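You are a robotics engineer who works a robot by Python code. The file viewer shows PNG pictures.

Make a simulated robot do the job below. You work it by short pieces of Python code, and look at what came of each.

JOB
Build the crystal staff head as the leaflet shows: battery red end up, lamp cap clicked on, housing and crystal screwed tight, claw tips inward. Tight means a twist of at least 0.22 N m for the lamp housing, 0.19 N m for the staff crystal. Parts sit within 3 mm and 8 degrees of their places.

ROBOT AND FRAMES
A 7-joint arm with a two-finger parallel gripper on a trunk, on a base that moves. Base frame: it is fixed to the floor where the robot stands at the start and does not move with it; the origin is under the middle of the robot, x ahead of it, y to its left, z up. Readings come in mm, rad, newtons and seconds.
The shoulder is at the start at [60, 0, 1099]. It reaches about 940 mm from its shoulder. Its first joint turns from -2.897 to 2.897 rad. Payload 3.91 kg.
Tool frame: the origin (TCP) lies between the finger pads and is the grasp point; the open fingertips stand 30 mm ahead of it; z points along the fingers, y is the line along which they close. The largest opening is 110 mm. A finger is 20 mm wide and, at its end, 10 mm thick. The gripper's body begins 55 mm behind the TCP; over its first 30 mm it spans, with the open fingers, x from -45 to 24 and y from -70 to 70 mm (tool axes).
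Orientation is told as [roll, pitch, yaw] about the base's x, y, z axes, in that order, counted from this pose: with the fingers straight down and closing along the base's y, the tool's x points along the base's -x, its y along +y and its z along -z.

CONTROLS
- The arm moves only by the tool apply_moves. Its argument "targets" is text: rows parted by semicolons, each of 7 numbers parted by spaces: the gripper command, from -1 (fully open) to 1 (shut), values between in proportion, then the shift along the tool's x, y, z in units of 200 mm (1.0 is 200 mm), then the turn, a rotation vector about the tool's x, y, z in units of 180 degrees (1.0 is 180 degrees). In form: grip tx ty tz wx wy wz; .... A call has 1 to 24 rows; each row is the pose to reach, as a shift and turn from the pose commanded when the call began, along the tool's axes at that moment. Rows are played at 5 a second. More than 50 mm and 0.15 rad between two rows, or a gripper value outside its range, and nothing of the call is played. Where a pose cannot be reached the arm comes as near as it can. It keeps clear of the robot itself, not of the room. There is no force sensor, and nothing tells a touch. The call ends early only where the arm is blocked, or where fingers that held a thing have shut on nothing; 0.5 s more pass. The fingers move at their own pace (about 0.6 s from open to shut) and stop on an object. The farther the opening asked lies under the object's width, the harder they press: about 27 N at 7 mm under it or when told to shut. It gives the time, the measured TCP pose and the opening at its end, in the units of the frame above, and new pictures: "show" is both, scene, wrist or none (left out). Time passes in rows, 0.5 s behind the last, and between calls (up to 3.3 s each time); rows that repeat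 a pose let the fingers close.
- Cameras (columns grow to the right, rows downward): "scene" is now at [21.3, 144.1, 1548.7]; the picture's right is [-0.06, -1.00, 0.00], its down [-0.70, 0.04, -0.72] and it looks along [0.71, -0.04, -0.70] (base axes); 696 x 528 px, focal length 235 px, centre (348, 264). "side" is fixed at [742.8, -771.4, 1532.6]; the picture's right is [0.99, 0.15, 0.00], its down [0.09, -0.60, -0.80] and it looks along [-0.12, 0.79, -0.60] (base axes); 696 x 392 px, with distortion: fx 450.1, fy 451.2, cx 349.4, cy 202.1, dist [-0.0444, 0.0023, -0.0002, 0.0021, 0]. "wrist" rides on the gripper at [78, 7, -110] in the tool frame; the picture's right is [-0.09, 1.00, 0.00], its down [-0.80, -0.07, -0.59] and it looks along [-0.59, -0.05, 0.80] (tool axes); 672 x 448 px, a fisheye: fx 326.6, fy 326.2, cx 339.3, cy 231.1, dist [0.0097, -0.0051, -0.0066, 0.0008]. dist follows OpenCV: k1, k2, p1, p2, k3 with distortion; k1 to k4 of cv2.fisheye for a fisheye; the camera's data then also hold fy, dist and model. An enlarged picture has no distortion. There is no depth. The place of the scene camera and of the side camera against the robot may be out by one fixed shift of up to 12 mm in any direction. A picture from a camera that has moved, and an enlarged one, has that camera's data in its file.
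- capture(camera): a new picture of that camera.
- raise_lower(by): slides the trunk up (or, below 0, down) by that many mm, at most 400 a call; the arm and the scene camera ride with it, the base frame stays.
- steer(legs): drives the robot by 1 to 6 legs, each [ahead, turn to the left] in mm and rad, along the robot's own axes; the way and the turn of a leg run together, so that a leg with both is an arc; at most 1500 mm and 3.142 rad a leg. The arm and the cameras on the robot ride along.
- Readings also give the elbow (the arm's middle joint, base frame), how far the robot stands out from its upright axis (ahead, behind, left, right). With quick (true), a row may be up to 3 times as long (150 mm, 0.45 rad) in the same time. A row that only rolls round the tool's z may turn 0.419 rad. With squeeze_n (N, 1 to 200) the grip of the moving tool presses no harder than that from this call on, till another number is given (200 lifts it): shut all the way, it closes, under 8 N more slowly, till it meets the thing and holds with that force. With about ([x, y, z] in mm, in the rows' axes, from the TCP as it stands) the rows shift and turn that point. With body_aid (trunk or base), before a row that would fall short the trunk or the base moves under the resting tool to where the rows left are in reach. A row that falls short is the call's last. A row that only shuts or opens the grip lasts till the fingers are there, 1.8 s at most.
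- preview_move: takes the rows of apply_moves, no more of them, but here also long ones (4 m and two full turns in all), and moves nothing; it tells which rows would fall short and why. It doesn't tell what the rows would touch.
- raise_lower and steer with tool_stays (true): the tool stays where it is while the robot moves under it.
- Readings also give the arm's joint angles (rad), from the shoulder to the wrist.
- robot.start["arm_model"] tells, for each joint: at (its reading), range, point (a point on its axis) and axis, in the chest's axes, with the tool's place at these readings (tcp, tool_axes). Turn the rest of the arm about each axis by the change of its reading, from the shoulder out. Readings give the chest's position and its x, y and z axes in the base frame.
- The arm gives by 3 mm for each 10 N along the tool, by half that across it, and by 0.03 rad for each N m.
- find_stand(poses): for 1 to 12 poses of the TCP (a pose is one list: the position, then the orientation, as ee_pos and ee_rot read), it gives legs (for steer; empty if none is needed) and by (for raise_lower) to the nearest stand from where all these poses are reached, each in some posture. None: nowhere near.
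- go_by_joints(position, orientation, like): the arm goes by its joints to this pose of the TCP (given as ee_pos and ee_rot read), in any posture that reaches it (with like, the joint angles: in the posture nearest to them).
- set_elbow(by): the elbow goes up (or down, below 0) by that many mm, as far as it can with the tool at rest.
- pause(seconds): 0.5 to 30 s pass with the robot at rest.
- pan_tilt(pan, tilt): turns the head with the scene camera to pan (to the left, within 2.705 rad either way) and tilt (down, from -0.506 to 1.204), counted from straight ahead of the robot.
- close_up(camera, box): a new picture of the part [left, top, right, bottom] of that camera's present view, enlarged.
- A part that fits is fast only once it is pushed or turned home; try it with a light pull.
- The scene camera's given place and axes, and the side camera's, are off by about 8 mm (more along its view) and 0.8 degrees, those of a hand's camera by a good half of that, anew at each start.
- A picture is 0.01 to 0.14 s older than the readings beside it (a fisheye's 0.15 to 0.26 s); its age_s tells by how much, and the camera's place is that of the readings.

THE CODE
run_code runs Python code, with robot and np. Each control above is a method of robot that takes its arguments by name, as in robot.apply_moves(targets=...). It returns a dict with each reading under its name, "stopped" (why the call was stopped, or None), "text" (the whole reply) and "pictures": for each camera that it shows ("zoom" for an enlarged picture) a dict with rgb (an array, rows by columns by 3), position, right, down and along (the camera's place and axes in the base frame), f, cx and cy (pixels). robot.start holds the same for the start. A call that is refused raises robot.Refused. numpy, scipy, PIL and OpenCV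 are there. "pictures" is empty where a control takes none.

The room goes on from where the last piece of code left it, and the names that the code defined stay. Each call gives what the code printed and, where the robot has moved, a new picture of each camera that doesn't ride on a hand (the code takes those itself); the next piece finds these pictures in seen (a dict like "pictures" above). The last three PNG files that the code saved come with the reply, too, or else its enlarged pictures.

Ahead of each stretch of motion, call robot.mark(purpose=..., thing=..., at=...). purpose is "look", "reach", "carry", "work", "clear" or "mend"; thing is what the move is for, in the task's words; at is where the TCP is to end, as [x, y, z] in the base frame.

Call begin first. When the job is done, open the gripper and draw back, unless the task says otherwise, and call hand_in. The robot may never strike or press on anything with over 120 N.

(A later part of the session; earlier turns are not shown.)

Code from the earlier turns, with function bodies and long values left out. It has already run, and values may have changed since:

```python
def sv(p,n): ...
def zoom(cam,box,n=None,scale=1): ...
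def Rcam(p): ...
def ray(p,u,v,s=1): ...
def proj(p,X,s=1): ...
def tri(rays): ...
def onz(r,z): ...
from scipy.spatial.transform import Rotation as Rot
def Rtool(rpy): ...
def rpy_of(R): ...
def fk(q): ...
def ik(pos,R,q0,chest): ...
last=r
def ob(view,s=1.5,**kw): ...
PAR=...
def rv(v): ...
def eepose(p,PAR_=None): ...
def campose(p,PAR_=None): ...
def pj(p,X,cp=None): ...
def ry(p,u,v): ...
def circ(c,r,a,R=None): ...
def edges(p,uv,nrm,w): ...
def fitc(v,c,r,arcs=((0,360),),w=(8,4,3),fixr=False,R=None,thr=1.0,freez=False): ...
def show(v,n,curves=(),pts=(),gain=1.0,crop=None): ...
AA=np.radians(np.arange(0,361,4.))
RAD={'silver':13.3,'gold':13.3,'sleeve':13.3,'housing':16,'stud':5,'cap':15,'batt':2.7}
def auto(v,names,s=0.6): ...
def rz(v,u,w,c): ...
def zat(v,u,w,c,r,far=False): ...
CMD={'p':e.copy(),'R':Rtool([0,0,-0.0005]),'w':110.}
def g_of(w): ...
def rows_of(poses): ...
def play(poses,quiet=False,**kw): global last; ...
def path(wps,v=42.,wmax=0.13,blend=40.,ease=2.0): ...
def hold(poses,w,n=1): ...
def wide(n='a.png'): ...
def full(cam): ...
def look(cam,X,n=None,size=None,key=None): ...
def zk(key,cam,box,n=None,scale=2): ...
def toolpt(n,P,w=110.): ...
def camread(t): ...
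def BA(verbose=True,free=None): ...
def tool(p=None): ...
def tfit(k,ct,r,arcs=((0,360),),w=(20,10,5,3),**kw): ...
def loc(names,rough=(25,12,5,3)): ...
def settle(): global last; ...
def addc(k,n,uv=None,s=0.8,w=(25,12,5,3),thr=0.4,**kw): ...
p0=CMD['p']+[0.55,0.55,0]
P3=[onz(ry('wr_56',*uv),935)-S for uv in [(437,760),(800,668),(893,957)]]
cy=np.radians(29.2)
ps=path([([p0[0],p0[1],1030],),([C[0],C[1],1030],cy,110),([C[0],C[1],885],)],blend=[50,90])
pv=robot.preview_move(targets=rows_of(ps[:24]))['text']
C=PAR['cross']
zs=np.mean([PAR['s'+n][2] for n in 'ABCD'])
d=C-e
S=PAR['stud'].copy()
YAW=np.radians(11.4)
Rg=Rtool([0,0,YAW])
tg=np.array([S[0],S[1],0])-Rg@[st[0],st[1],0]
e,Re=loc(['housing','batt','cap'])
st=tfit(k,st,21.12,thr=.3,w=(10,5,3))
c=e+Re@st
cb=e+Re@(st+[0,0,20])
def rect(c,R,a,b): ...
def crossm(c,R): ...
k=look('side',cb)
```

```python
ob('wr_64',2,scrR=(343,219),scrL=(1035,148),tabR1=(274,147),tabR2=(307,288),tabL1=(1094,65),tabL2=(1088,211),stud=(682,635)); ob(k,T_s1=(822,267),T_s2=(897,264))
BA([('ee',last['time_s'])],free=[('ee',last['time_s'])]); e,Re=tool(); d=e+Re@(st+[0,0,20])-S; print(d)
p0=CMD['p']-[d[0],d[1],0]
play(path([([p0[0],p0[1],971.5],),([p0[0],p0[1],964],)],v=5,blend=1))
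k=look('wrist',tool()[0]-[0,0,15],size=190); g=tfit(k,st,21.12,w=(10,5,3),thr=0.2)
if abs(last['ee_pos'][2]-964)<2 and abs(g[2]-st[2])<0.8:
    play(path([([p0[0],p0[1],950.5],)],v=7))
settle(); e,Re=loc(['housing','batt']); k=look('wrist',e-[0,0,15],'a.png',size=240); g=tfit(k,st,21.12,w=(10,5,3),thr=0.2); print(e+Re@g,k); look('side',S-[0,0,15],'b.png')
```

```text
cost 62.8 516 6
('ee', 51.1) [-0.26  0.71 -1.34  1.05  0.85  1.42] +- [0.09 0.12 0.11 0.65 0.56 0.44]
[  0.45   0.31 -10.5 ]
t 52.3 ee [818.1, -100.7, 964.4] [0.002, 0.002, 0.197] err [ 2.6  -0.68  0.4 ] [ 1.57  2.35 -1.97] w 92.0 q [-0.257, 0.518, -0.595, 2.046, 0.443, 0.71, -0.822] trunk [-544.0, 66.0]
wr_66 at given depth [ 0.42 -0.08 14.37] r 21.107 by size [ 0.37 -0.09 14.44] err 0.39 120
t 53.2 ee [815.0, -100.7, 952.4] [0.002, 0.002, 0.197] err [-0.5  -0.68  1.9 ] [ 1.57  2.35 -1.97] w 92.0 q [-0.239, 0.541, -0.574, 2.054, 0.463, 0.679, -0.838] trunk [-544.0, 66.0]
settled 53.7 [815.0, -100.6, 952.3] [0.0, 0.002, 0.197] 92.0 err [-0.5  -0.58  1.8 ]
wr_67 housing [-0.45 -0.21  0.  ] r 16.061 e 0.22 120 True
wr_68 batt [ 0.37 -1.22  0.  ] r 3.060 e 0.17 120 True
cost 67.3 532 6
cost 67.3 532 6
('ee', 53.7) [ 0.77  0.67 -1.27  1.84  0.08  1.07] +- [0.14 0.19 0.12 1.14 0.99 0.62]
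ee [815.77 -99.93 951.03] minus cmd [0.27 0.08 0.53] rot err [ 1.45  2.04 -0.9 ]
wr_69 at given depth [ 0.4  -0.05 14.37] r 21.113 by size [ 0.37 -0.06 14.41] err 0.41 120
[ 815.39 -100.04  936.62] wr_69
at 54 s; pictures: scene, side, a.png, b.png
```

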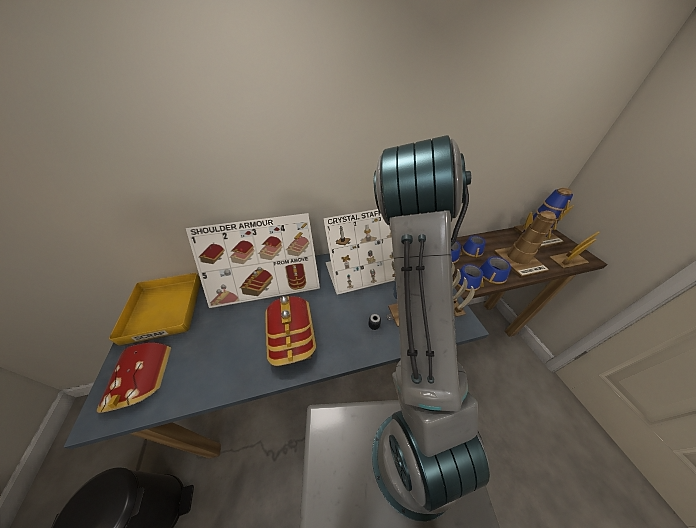

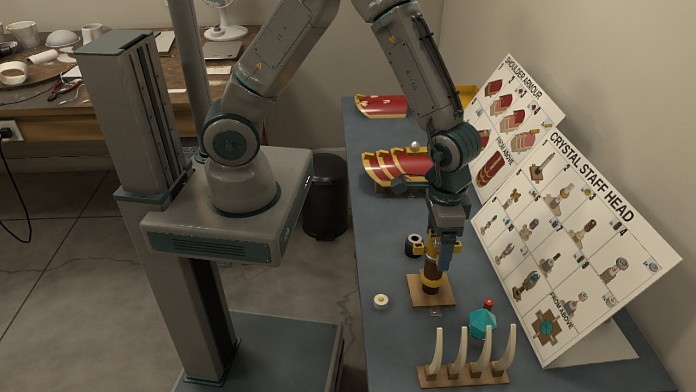

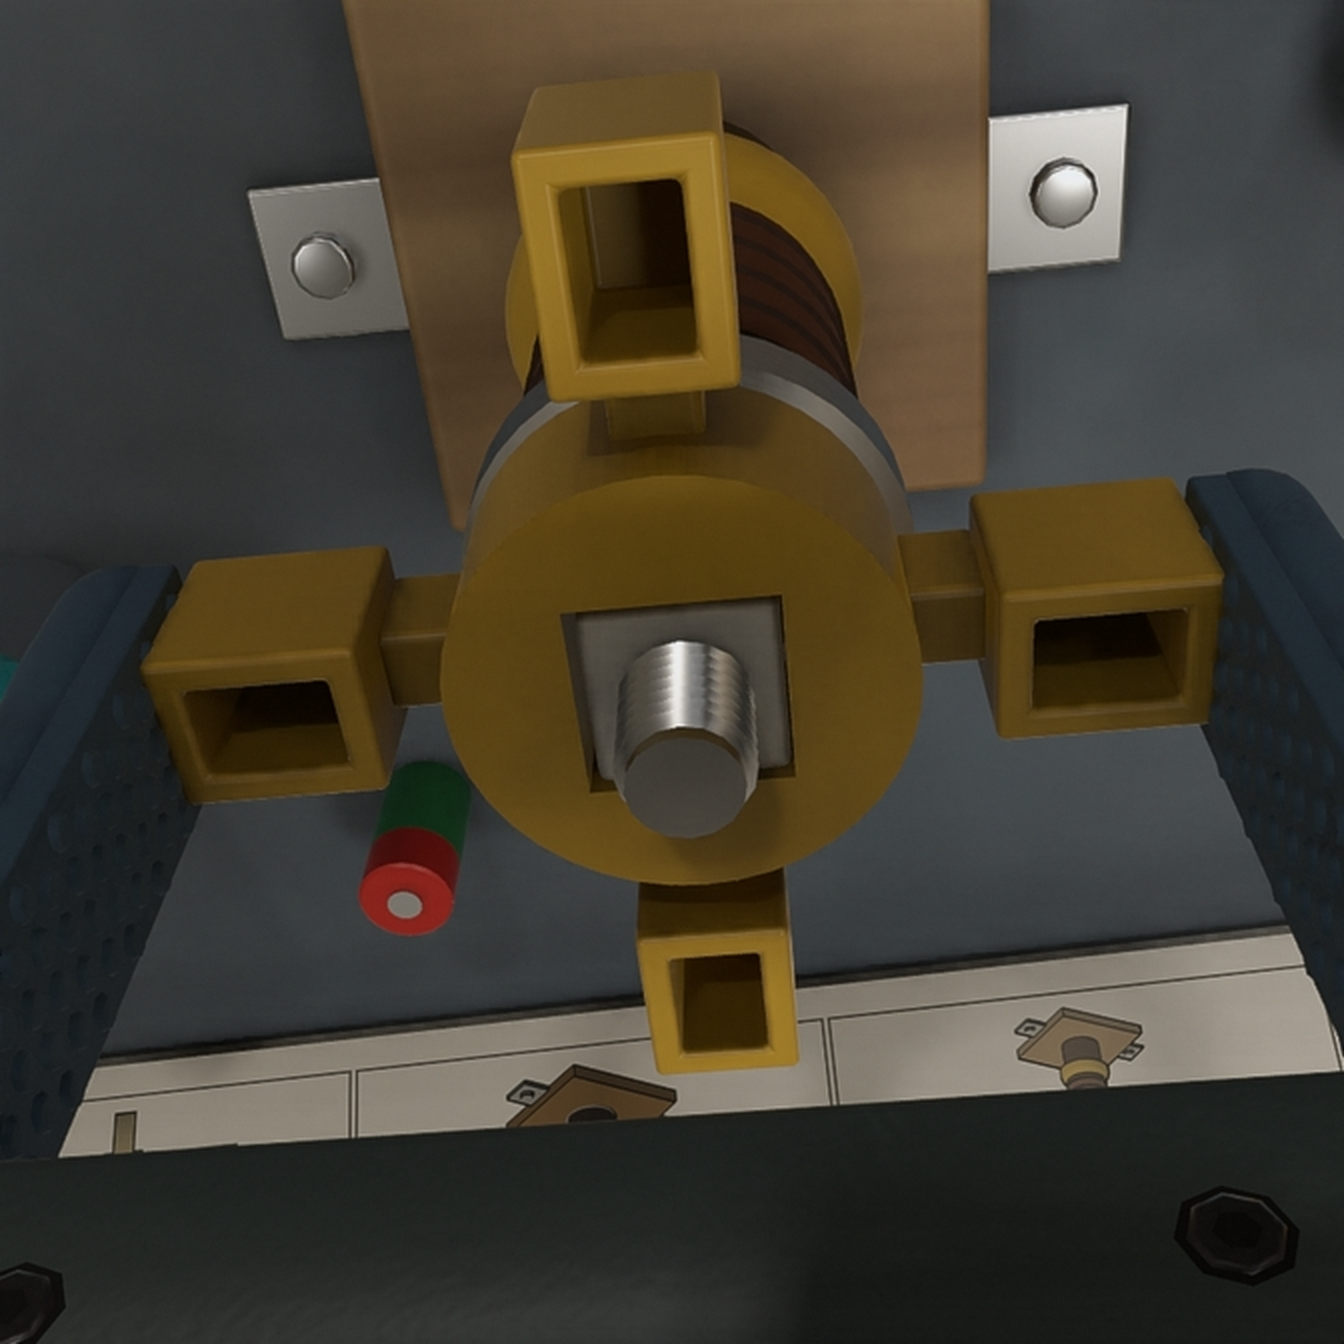

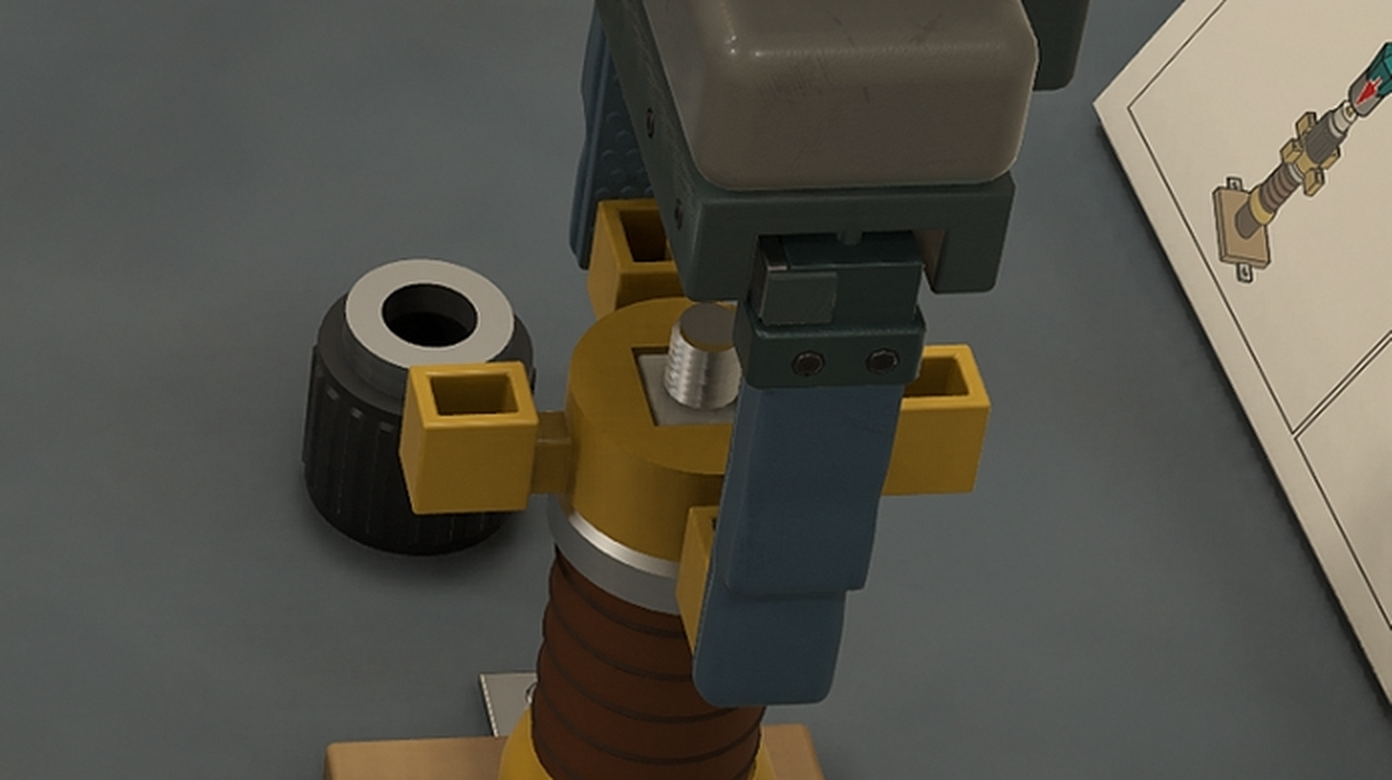

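```python
ob('wr_69',2,scrR=(322,267),scrL=(1065,194),tabR1=(248,192),tabR2=(284,339),tabL1=(1129,104),tabL2=(1121,260)); addc('wr_69','stud',(686,787),thr=.2)
def boxpts(x,y,z,st=6):
    g=[np.linspace(a,b,max(2,int(abs(b-a)/st)+1)) for a,b in (x,y,z)]; return np.array(np.meshgrid(*g)).reshape(3,-1).T
BODY=np.vstack([boxpts((-24,24),(-57,57),(-55,-105),10),boxpts((-45,-24),(-20,20),(-60,-105),10),boxpts((55,108),(-18,32),(-88,-135),10),boxpts((-45,45),(-45,45),(-105,-250),20)])
def hand(w): return np.vstack([BODY]+[boxpts((-10,10),(s*w/2,s*(w/2+t)),z,5) for s in (-1,1) for t,z in ((10,(30,8)),(18,(8,-55)))])
LF=[np.array([1016.,-259,808]),np.array([1158.,-225,1068])]
def clear(poses,obst,wfix=None,held=None):
    best={}
    seq=[(CMD['p'],CMD['R'],CMD['w'])]+poses
    for (p0_,R0_,w0),(p1,R1,w1) in zip(seq[:-1],seq[1:]):
        for t in (.33,.66,1):
            p=p0_+(p1-p0_)*t; R=R0_@rv(Rot.from_matrix(R0_.T@R1).as_rotvec()*t)
            H=hand(wfix or w1); H=H if held is None else np.vstack([H,held]); X=p+H@R.T
            for n,(x,y,r,zt) in obst.items():
                a=np.hypot(X[:,0]-x,X[:,1]-y)-r; b=X[:,2]-zt
                d=np.where((a>0)|(b>0),np.hypot(np.maximum(a,0),np.maximum(b,0)),np.maximum(a,b)).min(); best[n]=min(best.get(n,999),round(float(d),1))
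            u=(X-LF[0])@[np.cos(YAW),np.sin(YAW),0]; z=X[:,2]-LF[0][2]; D=np.array([146.,260]); tt=np.clip((u*D[0]+z*D[1])/(D@D),0,1)
            best['leaflet']=min(best.get('leaflet',999),round(float(np.hypot(u-tt*D[0],z-tt*D[1]).min()),1))
    print(len(poses),'rows; clearances',best); return best
OB={'cross':(S[0],S[1],48,937),'stud':(S[0],S[1],6,951),'crys':(*PAR['crys'][:2],29,892)}
for i in range(1,5): OB['claw%d'%i]=(PAR['t%d'%i][0]+2,PAR['t%d'%i][1]-8,17,944)
V=PAR['housing'].copy()
robot.mark(purpose="clear",thing="gold claw cross",at=[p0[0],p0[1],951])
play(hold([],106))
ps=path([([p0[0],p0[1],1008],0.25,104),([V[0],V[1],990],0.7,62),([V[0],V[1],888],0.9,62)],blend=[25,30]); b=clear(ps,OB)
if min(b.values())>4:
    robot.mark(purpose="reach",thing="lamp housing",at=[V[0],V[1],839])
    play(ps); settle(); e,Re=loc(['housing','cap','batt']); print(V-e); wide('a.png'); print(look('side',S-[0,0,15],'b.png'))
```

```text
wr_69 stud [-0.22  0.16  0.  ] r 5.000 e 0.32 120 True
t 54.3 ee [815.8, -100.1, 949.6] [0.0, 0.002, 0.197] err [ 0.3  -0.08 -0.9 ] [-0.39  1.96 -1.97] w 106.1 q [-0.239, 0.543, -0.572, 2.056, 0.464, 0.675, -0.838] trunk [-544.0, 66.0]
9 rows; clearances {'cross': 4.5, 'stud': 18.6, 'crys': 65.9, 'claw1': 124.1, 'claw2': 121.1, 'claw3': 124.3, 'claw4': 137.9, 'leaflet': 154.8}
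t 56.6 ee [777.1, 16.8, 885.8] [-0.002, 0.0, 0.904] err [ 0.74  0.92 -2.2 ] [-1.24 -1.57  4.  ] w 62.0 q [-0.29, 0.564, -0.284, 2.236, 0.405, 0.389, -1.236] trunk [-544.0, 66.0]
settled 57.1 [777.1, 16.8, 886.1] [-0.002, -0.002, 0.902] 62.0 err [ 0.74  0.92 -1.9 ]
wr_71 housing [-0.53  1.08  0.  ] r 16.038 e 0.38 120 True
wr_72 cap [0. 0. 0.] r 14.600 e 0.00 0 False
wr_73 batt [4.02 0.69 0.  ] r 3.243 e 0.82 111 False
cost 77.3 560 6
cost 77.3 560 6
('ee', 57.1) [ 0.83 -0.78 -0.87  0.72 -0.32 -0.03] +- [0.24 0.25 0.65 1.12 1.06 1.06]
ee [777.93  16.02 885.23] minus cmd [ 1.57  0.13 -2.77] rot err [ 1.05 -3.13  1.97]
[ -1.57  -0.13 -41.83]
si_74
at 57 s; pictures: scene, side, a.png, b.png
```

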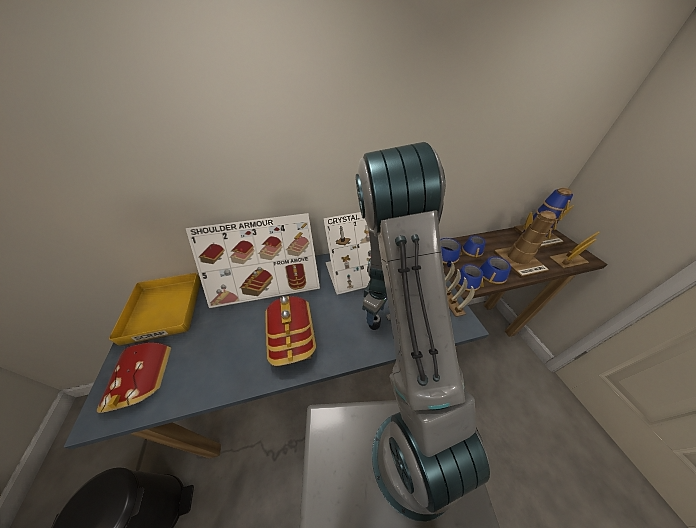

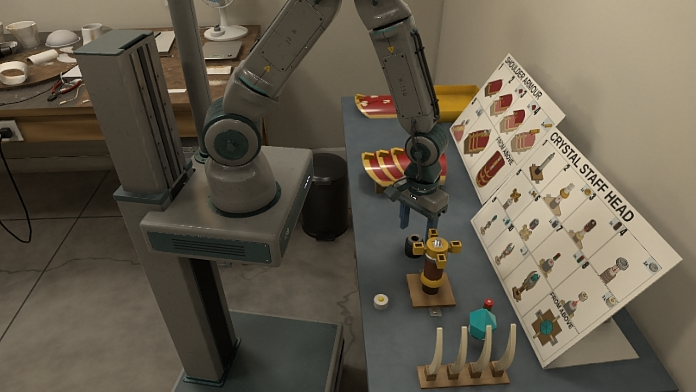

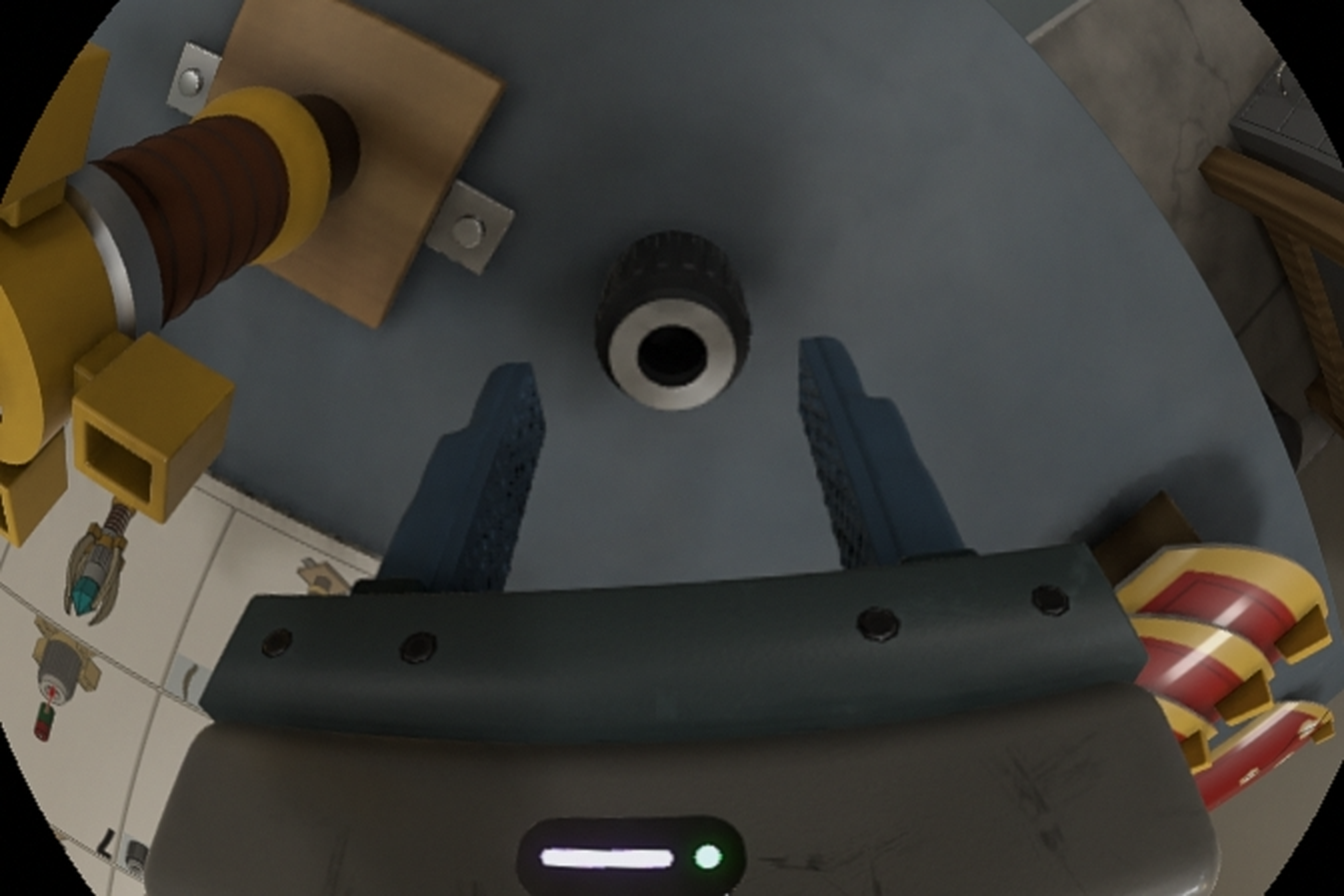

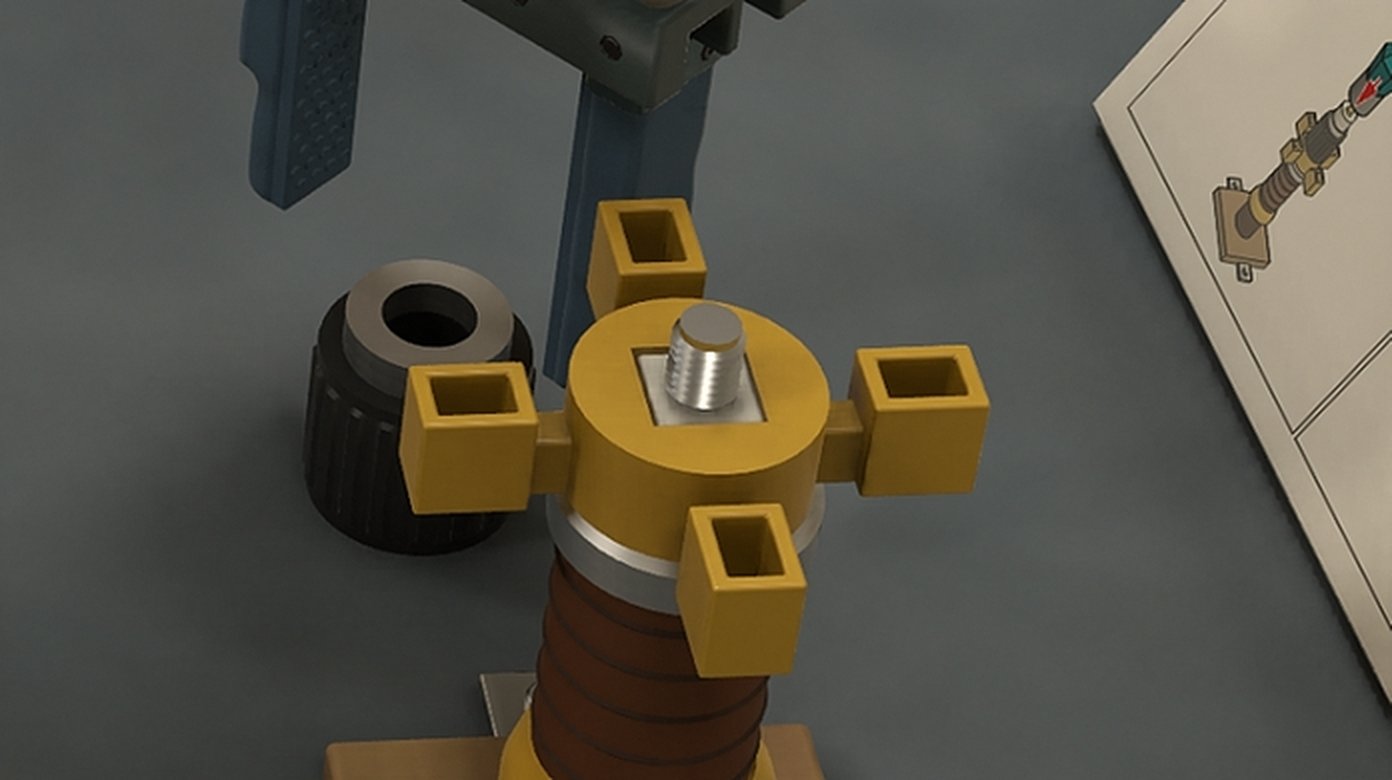

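```python
print(fitc('si_74',[815.4,-100,936.7],21.12,w=(6,3),thr=.3))
ps=hold(path([([CMD['p'][0]-1.4,CMD['p'][1],841.5],None,54)],v=22),0); b=clear(ps,OB,wfix=54); assert min(b.values())>8
play(ps)
k=look('wrist',V,size=150); st=tfit(k,[0,0,-4],16.06,thr=.3); tfit(k,st,9.1,thr=.3,w=(8,4,3))
assert 38<last['gripper_width']<45
Rg=Rtool([0,0,2.2]); tg=np.array([S[0],S[1],0])-Rg@[st[0],st[1],0]
zt=S[2]+4+44+st[2]
ps=path([([CMD['p'][0],CMD['p'][1],925],1.0),([CMD['p'][0]+3,CMD['p'][1]-8,1020],1.45),(tg+[0,0,1025],2.1),(tg+[0,0,zt+1.5],2.2)],blend=[10,45,14])
HELD=circ([0,0,0],22,AA)+[0,0,st[2]+44]
b=clear(ps,OB,wfix=42,held=HELD); print(robot.preview_move(targets=rows_of(ps))['text'])
assert min(b.values())>4
robot.mark(purpose="carry",thing="lamp housing",at=[tg[0],tg[1],zt-12])
play(ps); settle(); wide('a.png'); print(look('wrist',S-[0,0,10],'b.png',size=220),look('side',S+[0,0,5],'c.png'))
```

```text
(array([815.06, -99.49, 936.7 ]), np.float64(21.025264780365244), 0.13467988690880395, 120)
5 rows; clearances {'cross': 14.2, 'stud': 56.1, 'crys': 171.2, 'claw1': 234.4, 'claw2': 245.0, 'claw3': 256.6, 'claw4': 264.9, 'leaflet': 147.5}
t 59.2 ee [775.1, 16.6, 840.2] [-0.001, 0.0, 0.902] err [ 0.14  0.72 -1.3 ] [-0.62 -0.78  2.  ] w 39.7 q [-0.211, 0.672, -0.19, 2.232, 0.45, 0.271, -1.276] trunk [-544.0, 66.0]
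wr_75 at given depth [ 0.36  0.08 -4.  ] r 15.832 by size [-0.75 -0.05 -2.53] err 0.29 120
wr_75 at given depth [-0.76 -0.05 -2.53] r 9.169 by size [-0.17  0.02 -3.31] err 0.17 120
13 rows; clearances {'cross': 14.6, 'stud': 16.0, 'crys': 111.7, 'claw1': 170.0, 'claw2': 162.9, 'claw3': 163.7, 'claw4': 171.7, 'leaflet': 152.2}
every row is in reach
t 62.3 ee [816.1, -100.2, 998.8] [0.002, -0.001, 2.195] err [0.19 0.26 1.54] [-0.36  2.21 -5.  ] w 40.1 q [0.042, 0.391, -0.223, 2.025, 0.126, 0.738, -2.539] trunk [-544.0, 66.0]
settled 62.8 [816.5, -100.8, 997.9] [0.002, -0.001, 2.195] 40.1 err [ 0.59 -0.34  0.64]
wr_76 si_77
at 63 s; pictures: scene, side, a.png, b.png, c.png
```

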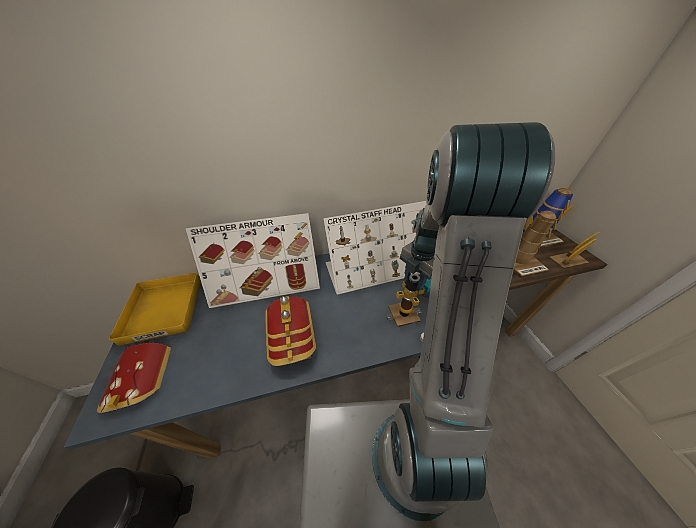

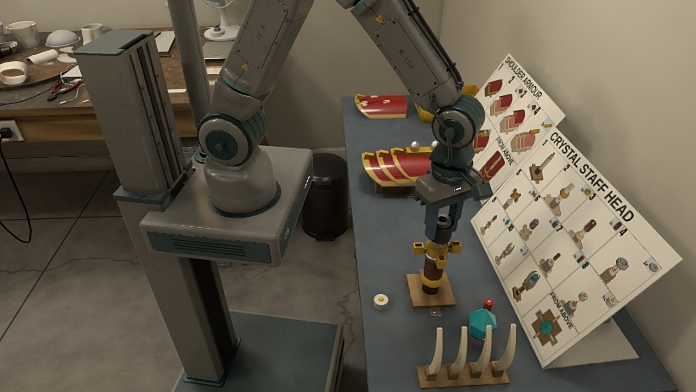

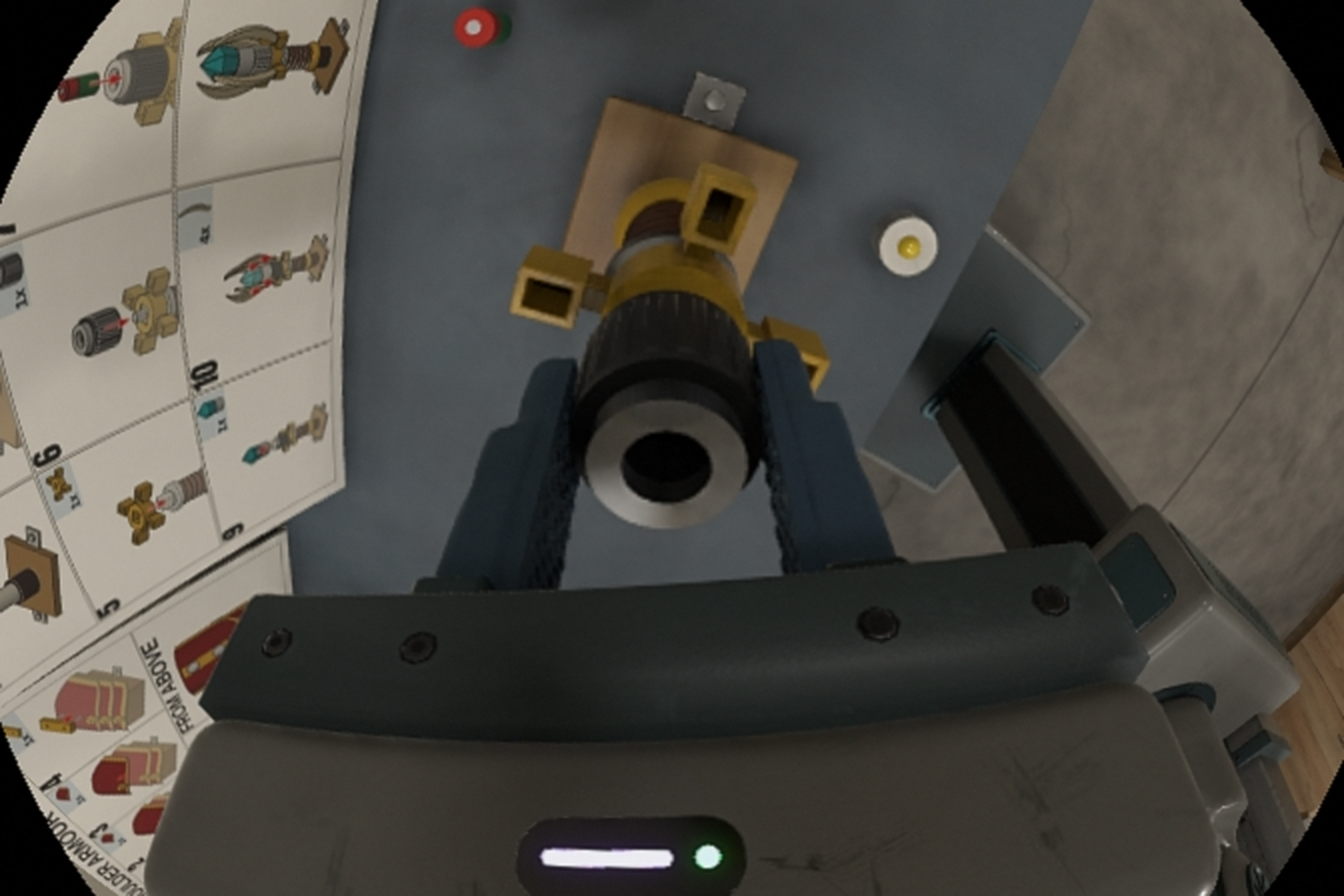

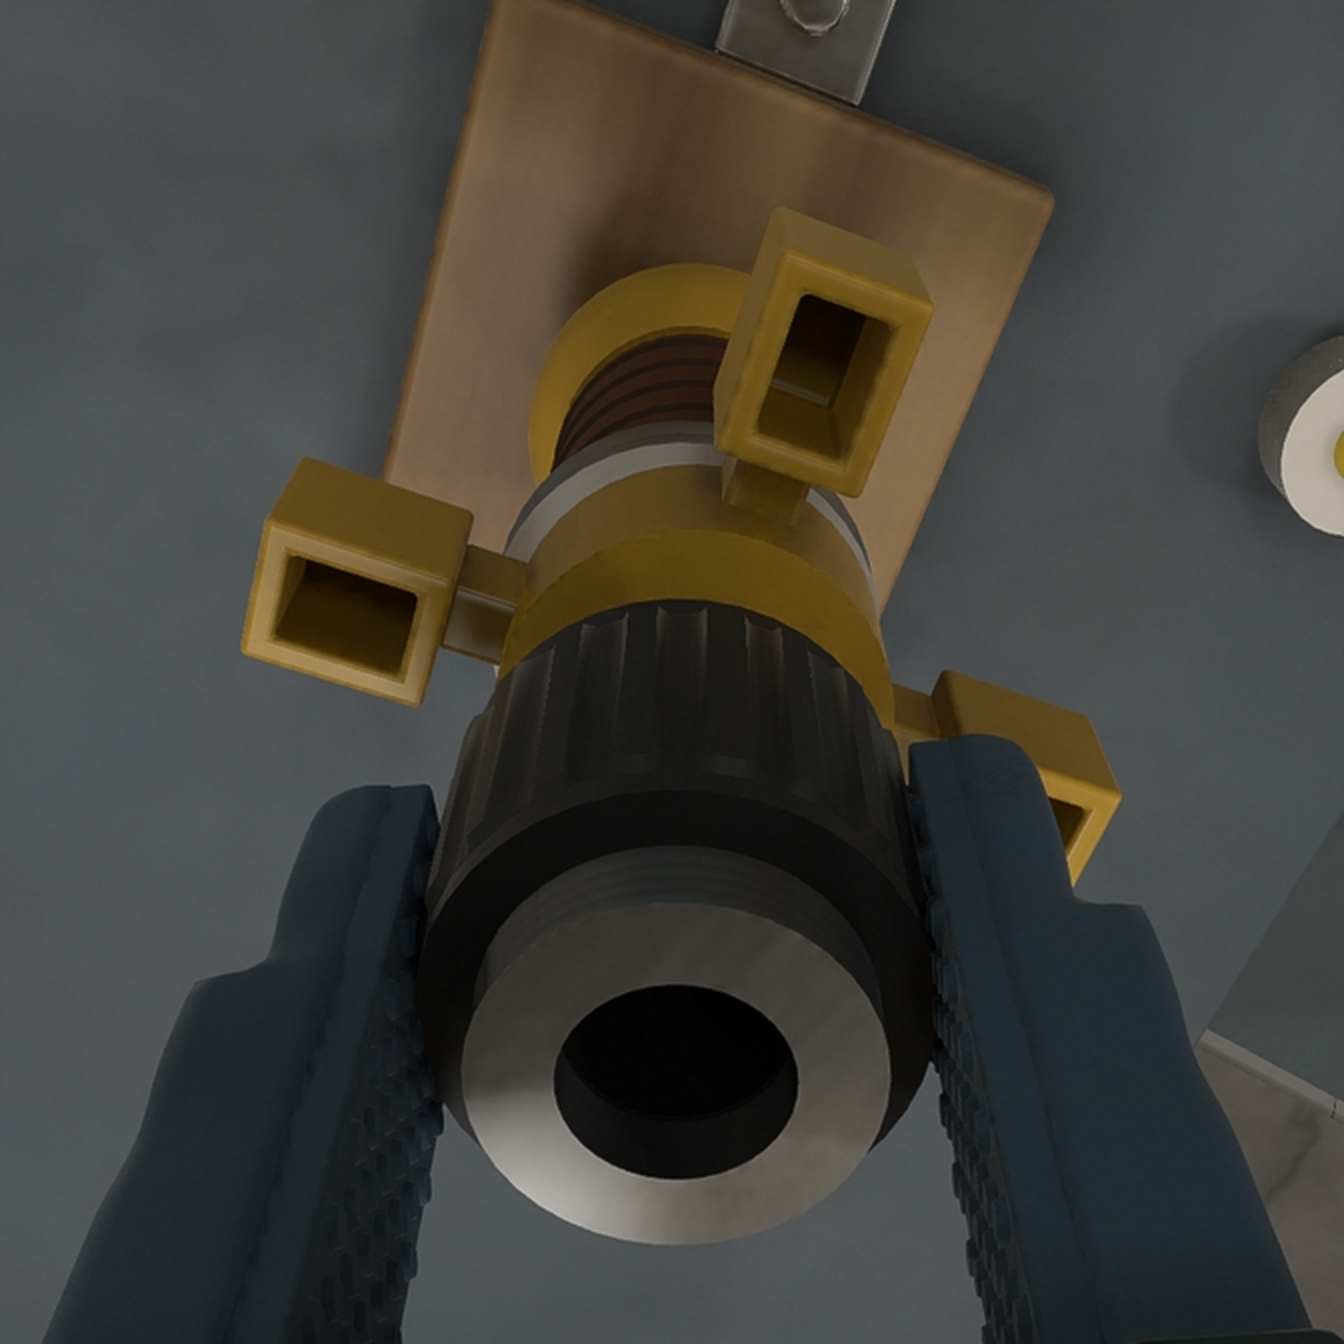

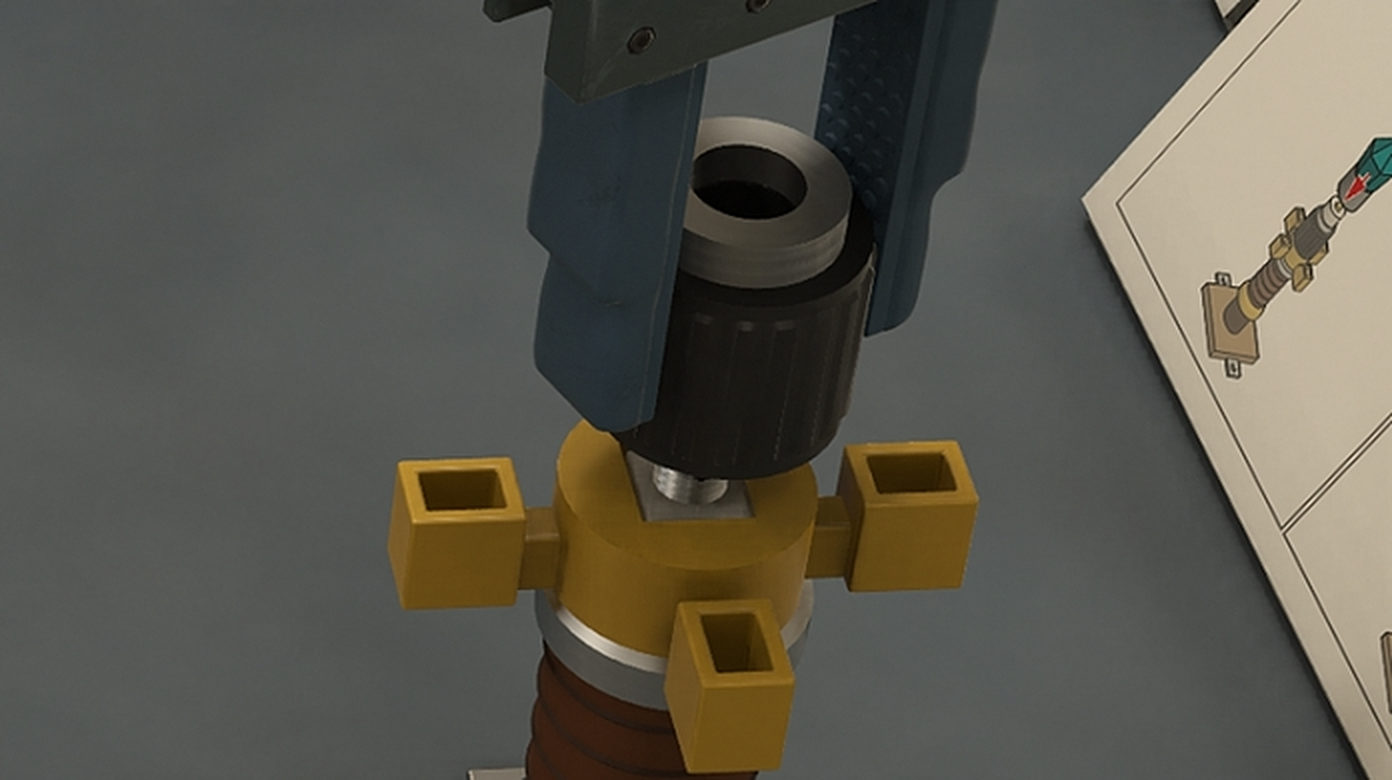

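```python
e,Re=loc(['batt','cap'])
st=tfit('wr_76',[-0.2,0,-3.3],9.17,thr=.3,w=(10,5,3)); tfit('wr_76',st,16.0,thr=.3,w=(8,4,3))
PAR['hs1']=e+Re@st; RAD['hs1']=9.17; addc('wr_76','hs1',w=(5,3)); addc('si_77','hs1',w=(10,5,3),arcs=((-160,160),))
PAR['hub']=np.array([815.2,-99.9,936.9]); RAD['hub']=21.08
addc('si_74','hub',w=(6,3)); addc('wr_69','hub',w=(8,4,3),thr=.2)
ks=look('scene',S+[0,0,5],'a.png'); print(ks, pj(ks,PAR['hs1']))
addc(ks,'cap',w=(15,8,4,3))
print(look('wrist',PAR['scrR'],'b.png'))
BA(['side','wrist','stud','hub','hs1',('ee',62.8)])
e,Re=tool(); print(Re.T@(PAR['hs1']-e), e-CMD['p'], rpy_of(Re)); print(PAR['hs1']+Re@[0,0,44]-PAR['stud'])
```

```text
wr_78 batt [-1.24 -0.11  0.  ] r 3.029 e 0.14 120 True
wr_79 cap [-1.22  0.17  0.  ] r 14.519 e 0.17 120 True
cost 79.6 576 6
cost 79.6 576 6
('ee', 62.8) [ 0.94 -0.09  0.09  0.28 -1.13  1.08] +- [0.22 0.18 0.15 1.03 1.05 0.42]
ee [ 817.44 -100.89  997.99] minus cmd [ 1.53 -0.43  0.73] rot err [-0.08  1.08 -3.92]
wr_76 at given depth [-0.12  0.03 -3.3 ] r 9.077 by size [-0.92 -0.07 -2.25] err 0.14 120
wr_76 at given depth [-0.91 -0.07 -2.25] r 16.100 by size [-0.43 -0.01 -2.89] err 0.22 120
wr_76 hs1 [-0.  0.  0.] r 9.171 e 0.12 120 True
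si_77 hs1 [-0.1   0.46  0.  ] r 9.138 e 0.15 107 True
si_74 hub [-0.16  0.19  0.  ] r 21.018 e 0.13 120 True
wr_69 hub [ 0.   -0.15  0.  ] r 21.055 e 0.30 120 True
sc_80 [739.46 416.46]
sc_80 cap [0. 0. 0.] r 14.600 e 0.00 0 False
wr_81
cost 72.8 584 213
side [-4.48  8.16  3.64 -6.58  7.16  5.55] +- [0.66 0.79 0.9  0.79 0.71 0.76]
wrist [-0.51  1.63  3.91 -2.03  3.3   5.57] +- [0.19 0.16 0.49 0.79 0.86 0.71]
stud [815.3  -99.87 950.58] +- [0.21 0.18 0.51]
('ee', 62.8) [ 0.49  0.15  0.14  0.36 -1.04  0.65] +- [0.29 0.3  0.25 1.03 0.98 0.55]
hs1 [ 816.71 -100.15 1000.84] +- [0.22 0.46 0.67]
hub [ 814.83 -100.27  937.69] +- [0.22 0.2  0.53]
[-0.58 -0.06 -2.8 ] [ 1.09 -0.19  0.78] [ 0.  -0.   2.2]
[ 1.35 -0.28  6.26]
at 63 s; pictures: a.png, b.png
```

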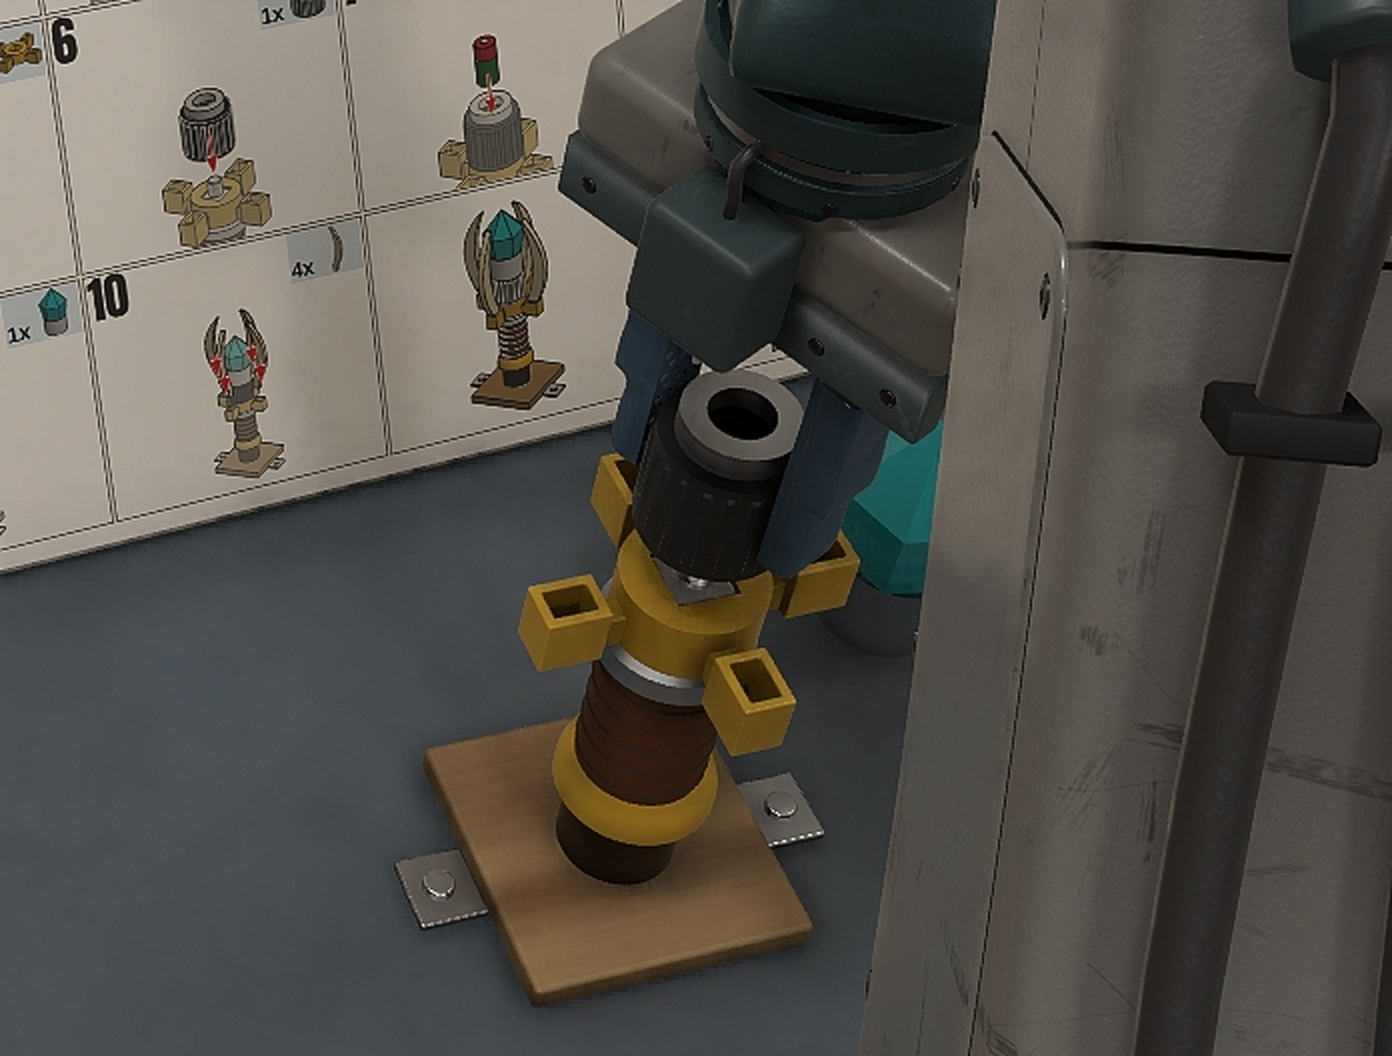

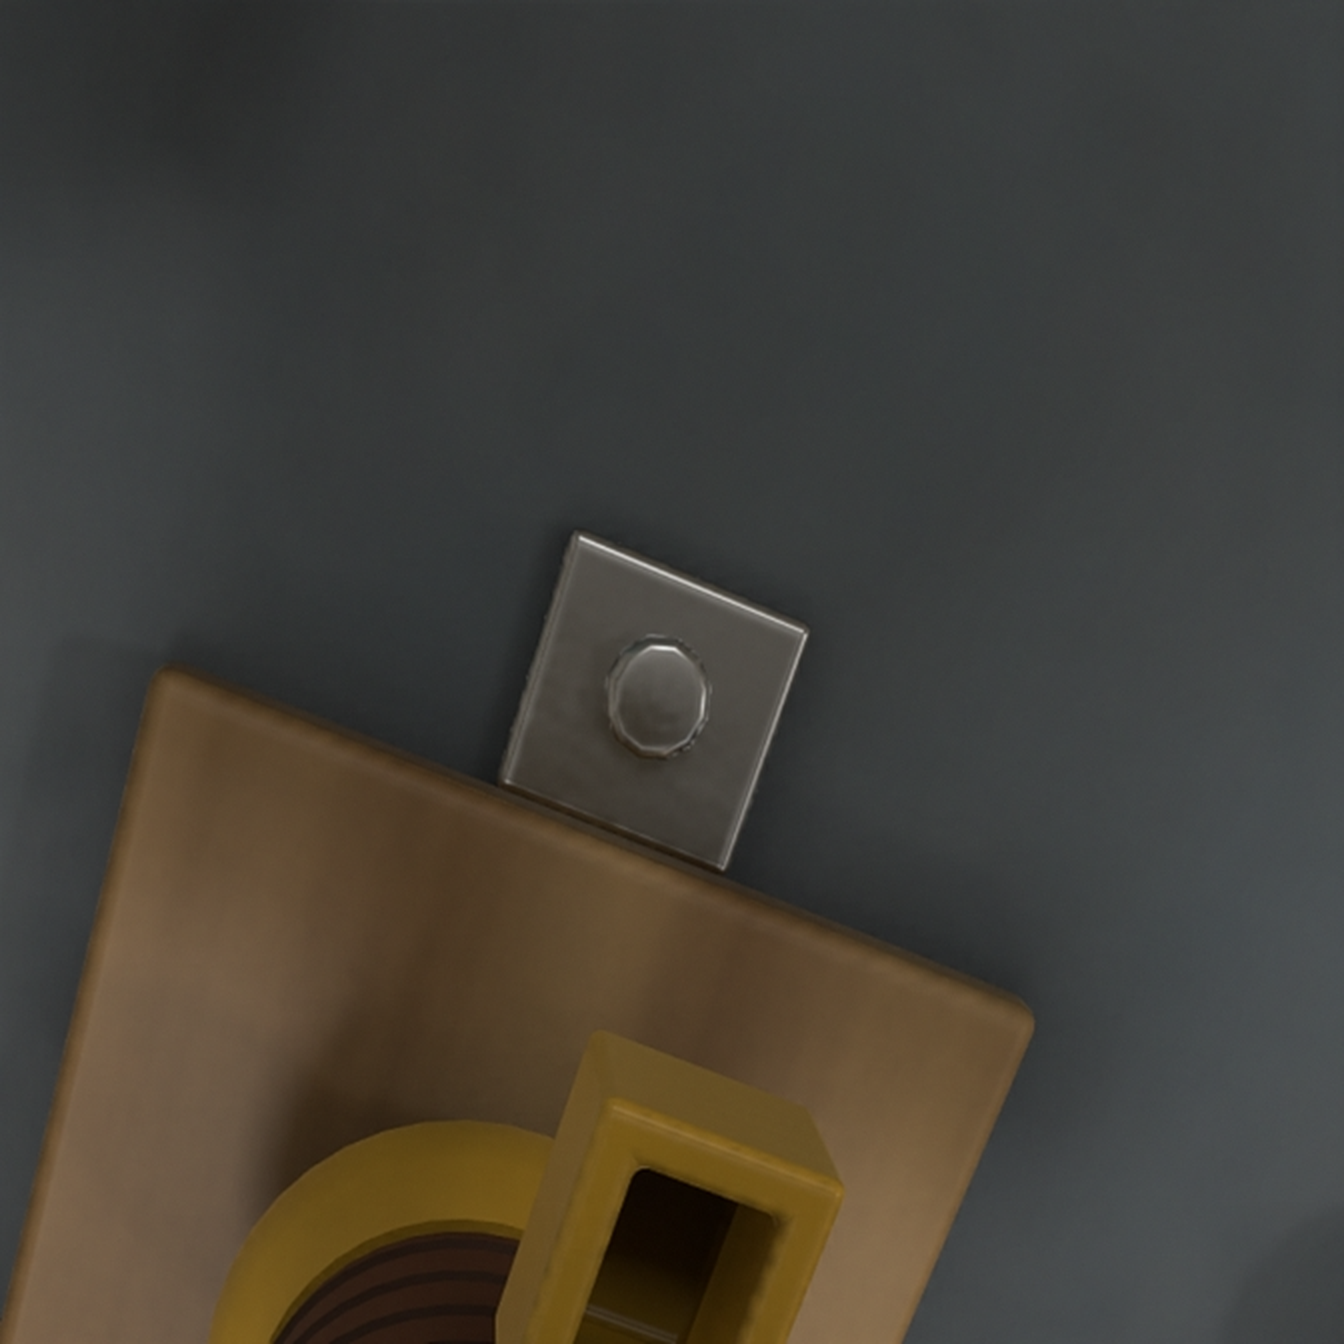

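```python
ob('wr_81',2,scrR=(659,699),tabR2=(577,533),tabR1=(809,630))
ob('sc_80',scrL=(439,883),scrR=(781,804),tabL1=(424,926),tabL2=(394,862),tabR1=(824,833),tabR2=(790,773))
addc('sc_80','hs1',(742,414)); addc('wr_76','hub',w=(8,4,3),arcs=((-140,40),(-139,40)),thr=.2)
BA(['side','wrist','stud','hub','hs1',('ee',62.8)])
e,Re=tool(); st=Re.T@(PAR['hs1']-e); print(st, e-CMD['p']); d=PAR['hs1']+Re@[0,0,44]-PAR['stud']; print(d)
cb=PAR['hs1']+Re@[0,0,44]
print(fitc('si_77',cb,21,arcs=((-130,-20),),w=(6,3),fixr=True,thr=.3)[0]-cb, fitc('wr_76',cb,21,arcs=((-110,10),),w=(8,4,3),fixr=True,thr=.3)[0]-cb)
```

```text
sc_80 hs1 [ 0.96 -0.94  0.  ] r 9.040 e 0.15 120 True
wr_76 hub [0.22 0.21 0.  ] r 20.939 e 0.37 120 True
cost 75.9 612 219
side [-4.56  8.48  3.97 -7.09  7.22  5.58] +- [0.66 0.76 0.86 0.7  0.71 0.75]
wrist [-0.5   1.75  3.93 -2.2   2.67  5.28] +- [0.18 0.14 0.49 0.77 0.75 0.68]
stud [815.32 -99.83 950.57] +- [0.21 0.18 0.51]
('ee', 62.8) [ 0.36 -0.06  0.22  1.01 -1.4   0.75] +- [0.26 0.25 0.24 0.94 0.96 0.54]
hs1 [ 816.67 -100.61 1001.27] +- [0.21 0.27 0.56]
hub [ 814.89 -100.2   937.64] +- [0.21 0.19 0.52]
[-0.31  0.01 -3.14] [ 0.95 -0.4   0.86]
[ 1.31 -0.75  6.69]
[-0.21  0.38  0.  ] [-0.26  0.53  0.  ]
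at 63 s; pictures: none, as the robot has not moved
```

```python
S=PAR['stud'].copy(); z0=CMD['p'][2]; p0=CMD['p']+[-1.1,0.4,0]
play(path([(p0-[0,0,3],),(p0-[0,0,12],)],v=4,blend=1)); settle()
e,Re=loc(['batt','cap']); k=look('wrist',e,size=150); g=tfit(k,st,9.1,thr=.3,w=(10,5,3)); c=e+Re@g; print('top',c,'bottom-stud',c+Re@[0,0,44]-S)
k=look('side',S+[0,0,5],'a.png'); print(fitc(k,c,9.1,w=(10,5,3),arcs=((-160,160),)))
```

```text
t 64.2 ee [817.2, -100.6, 986.2] [0.002, -0.001, 2.193] err [ 2.39 -0.54  0.94] [-0.36  2.21 -7.  ] w 40.1 q [0.049, 0.412, -0.215, 2.039, 0.133, 0.705, -2.543] trunk [-544.0, 66.0]
settled 64.7 [817.2, -100.6, 986.0] [0.002, -0.001, 2.193] 40.1 err [ 2.39 -0.54  0.74]
wr_82 batt [ 1.36 -0.93  0.  ] r 3.039 e 0.20 120 True
wr_83 cap [ 0.53 -0.45  0.  ] r 14.564 e 0.22 120 True
cost 81.2 628 6
cost 81.2 628 6
('ee', 64.7) [-1.15  0.47 -0.89  1.82  0.1   2.47] +- [0.21 0.19 0.14 1.16 1.04 0.42]
ee [ 816.05 -100.13  985.11] minus cmd [ 1.25 -0.07 -0.16] rot err [ 1.46  2.32 -4.52]
wr_84 at given depth [-0.32  0.02 -3.14] r 9.129 by size [-0.07  0.05 -3.47] err 0.14 120
top [ 815.98 -100.1   988.58] bottom-stud [ 0.56 -0.21 -6.  ]
(array([ 815.62, -100.1 ,  988.58]), np.float64(9.111126891669315), 0.11786158322828716, 107)
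at 65 s; pictures: scene, side, a.png
```

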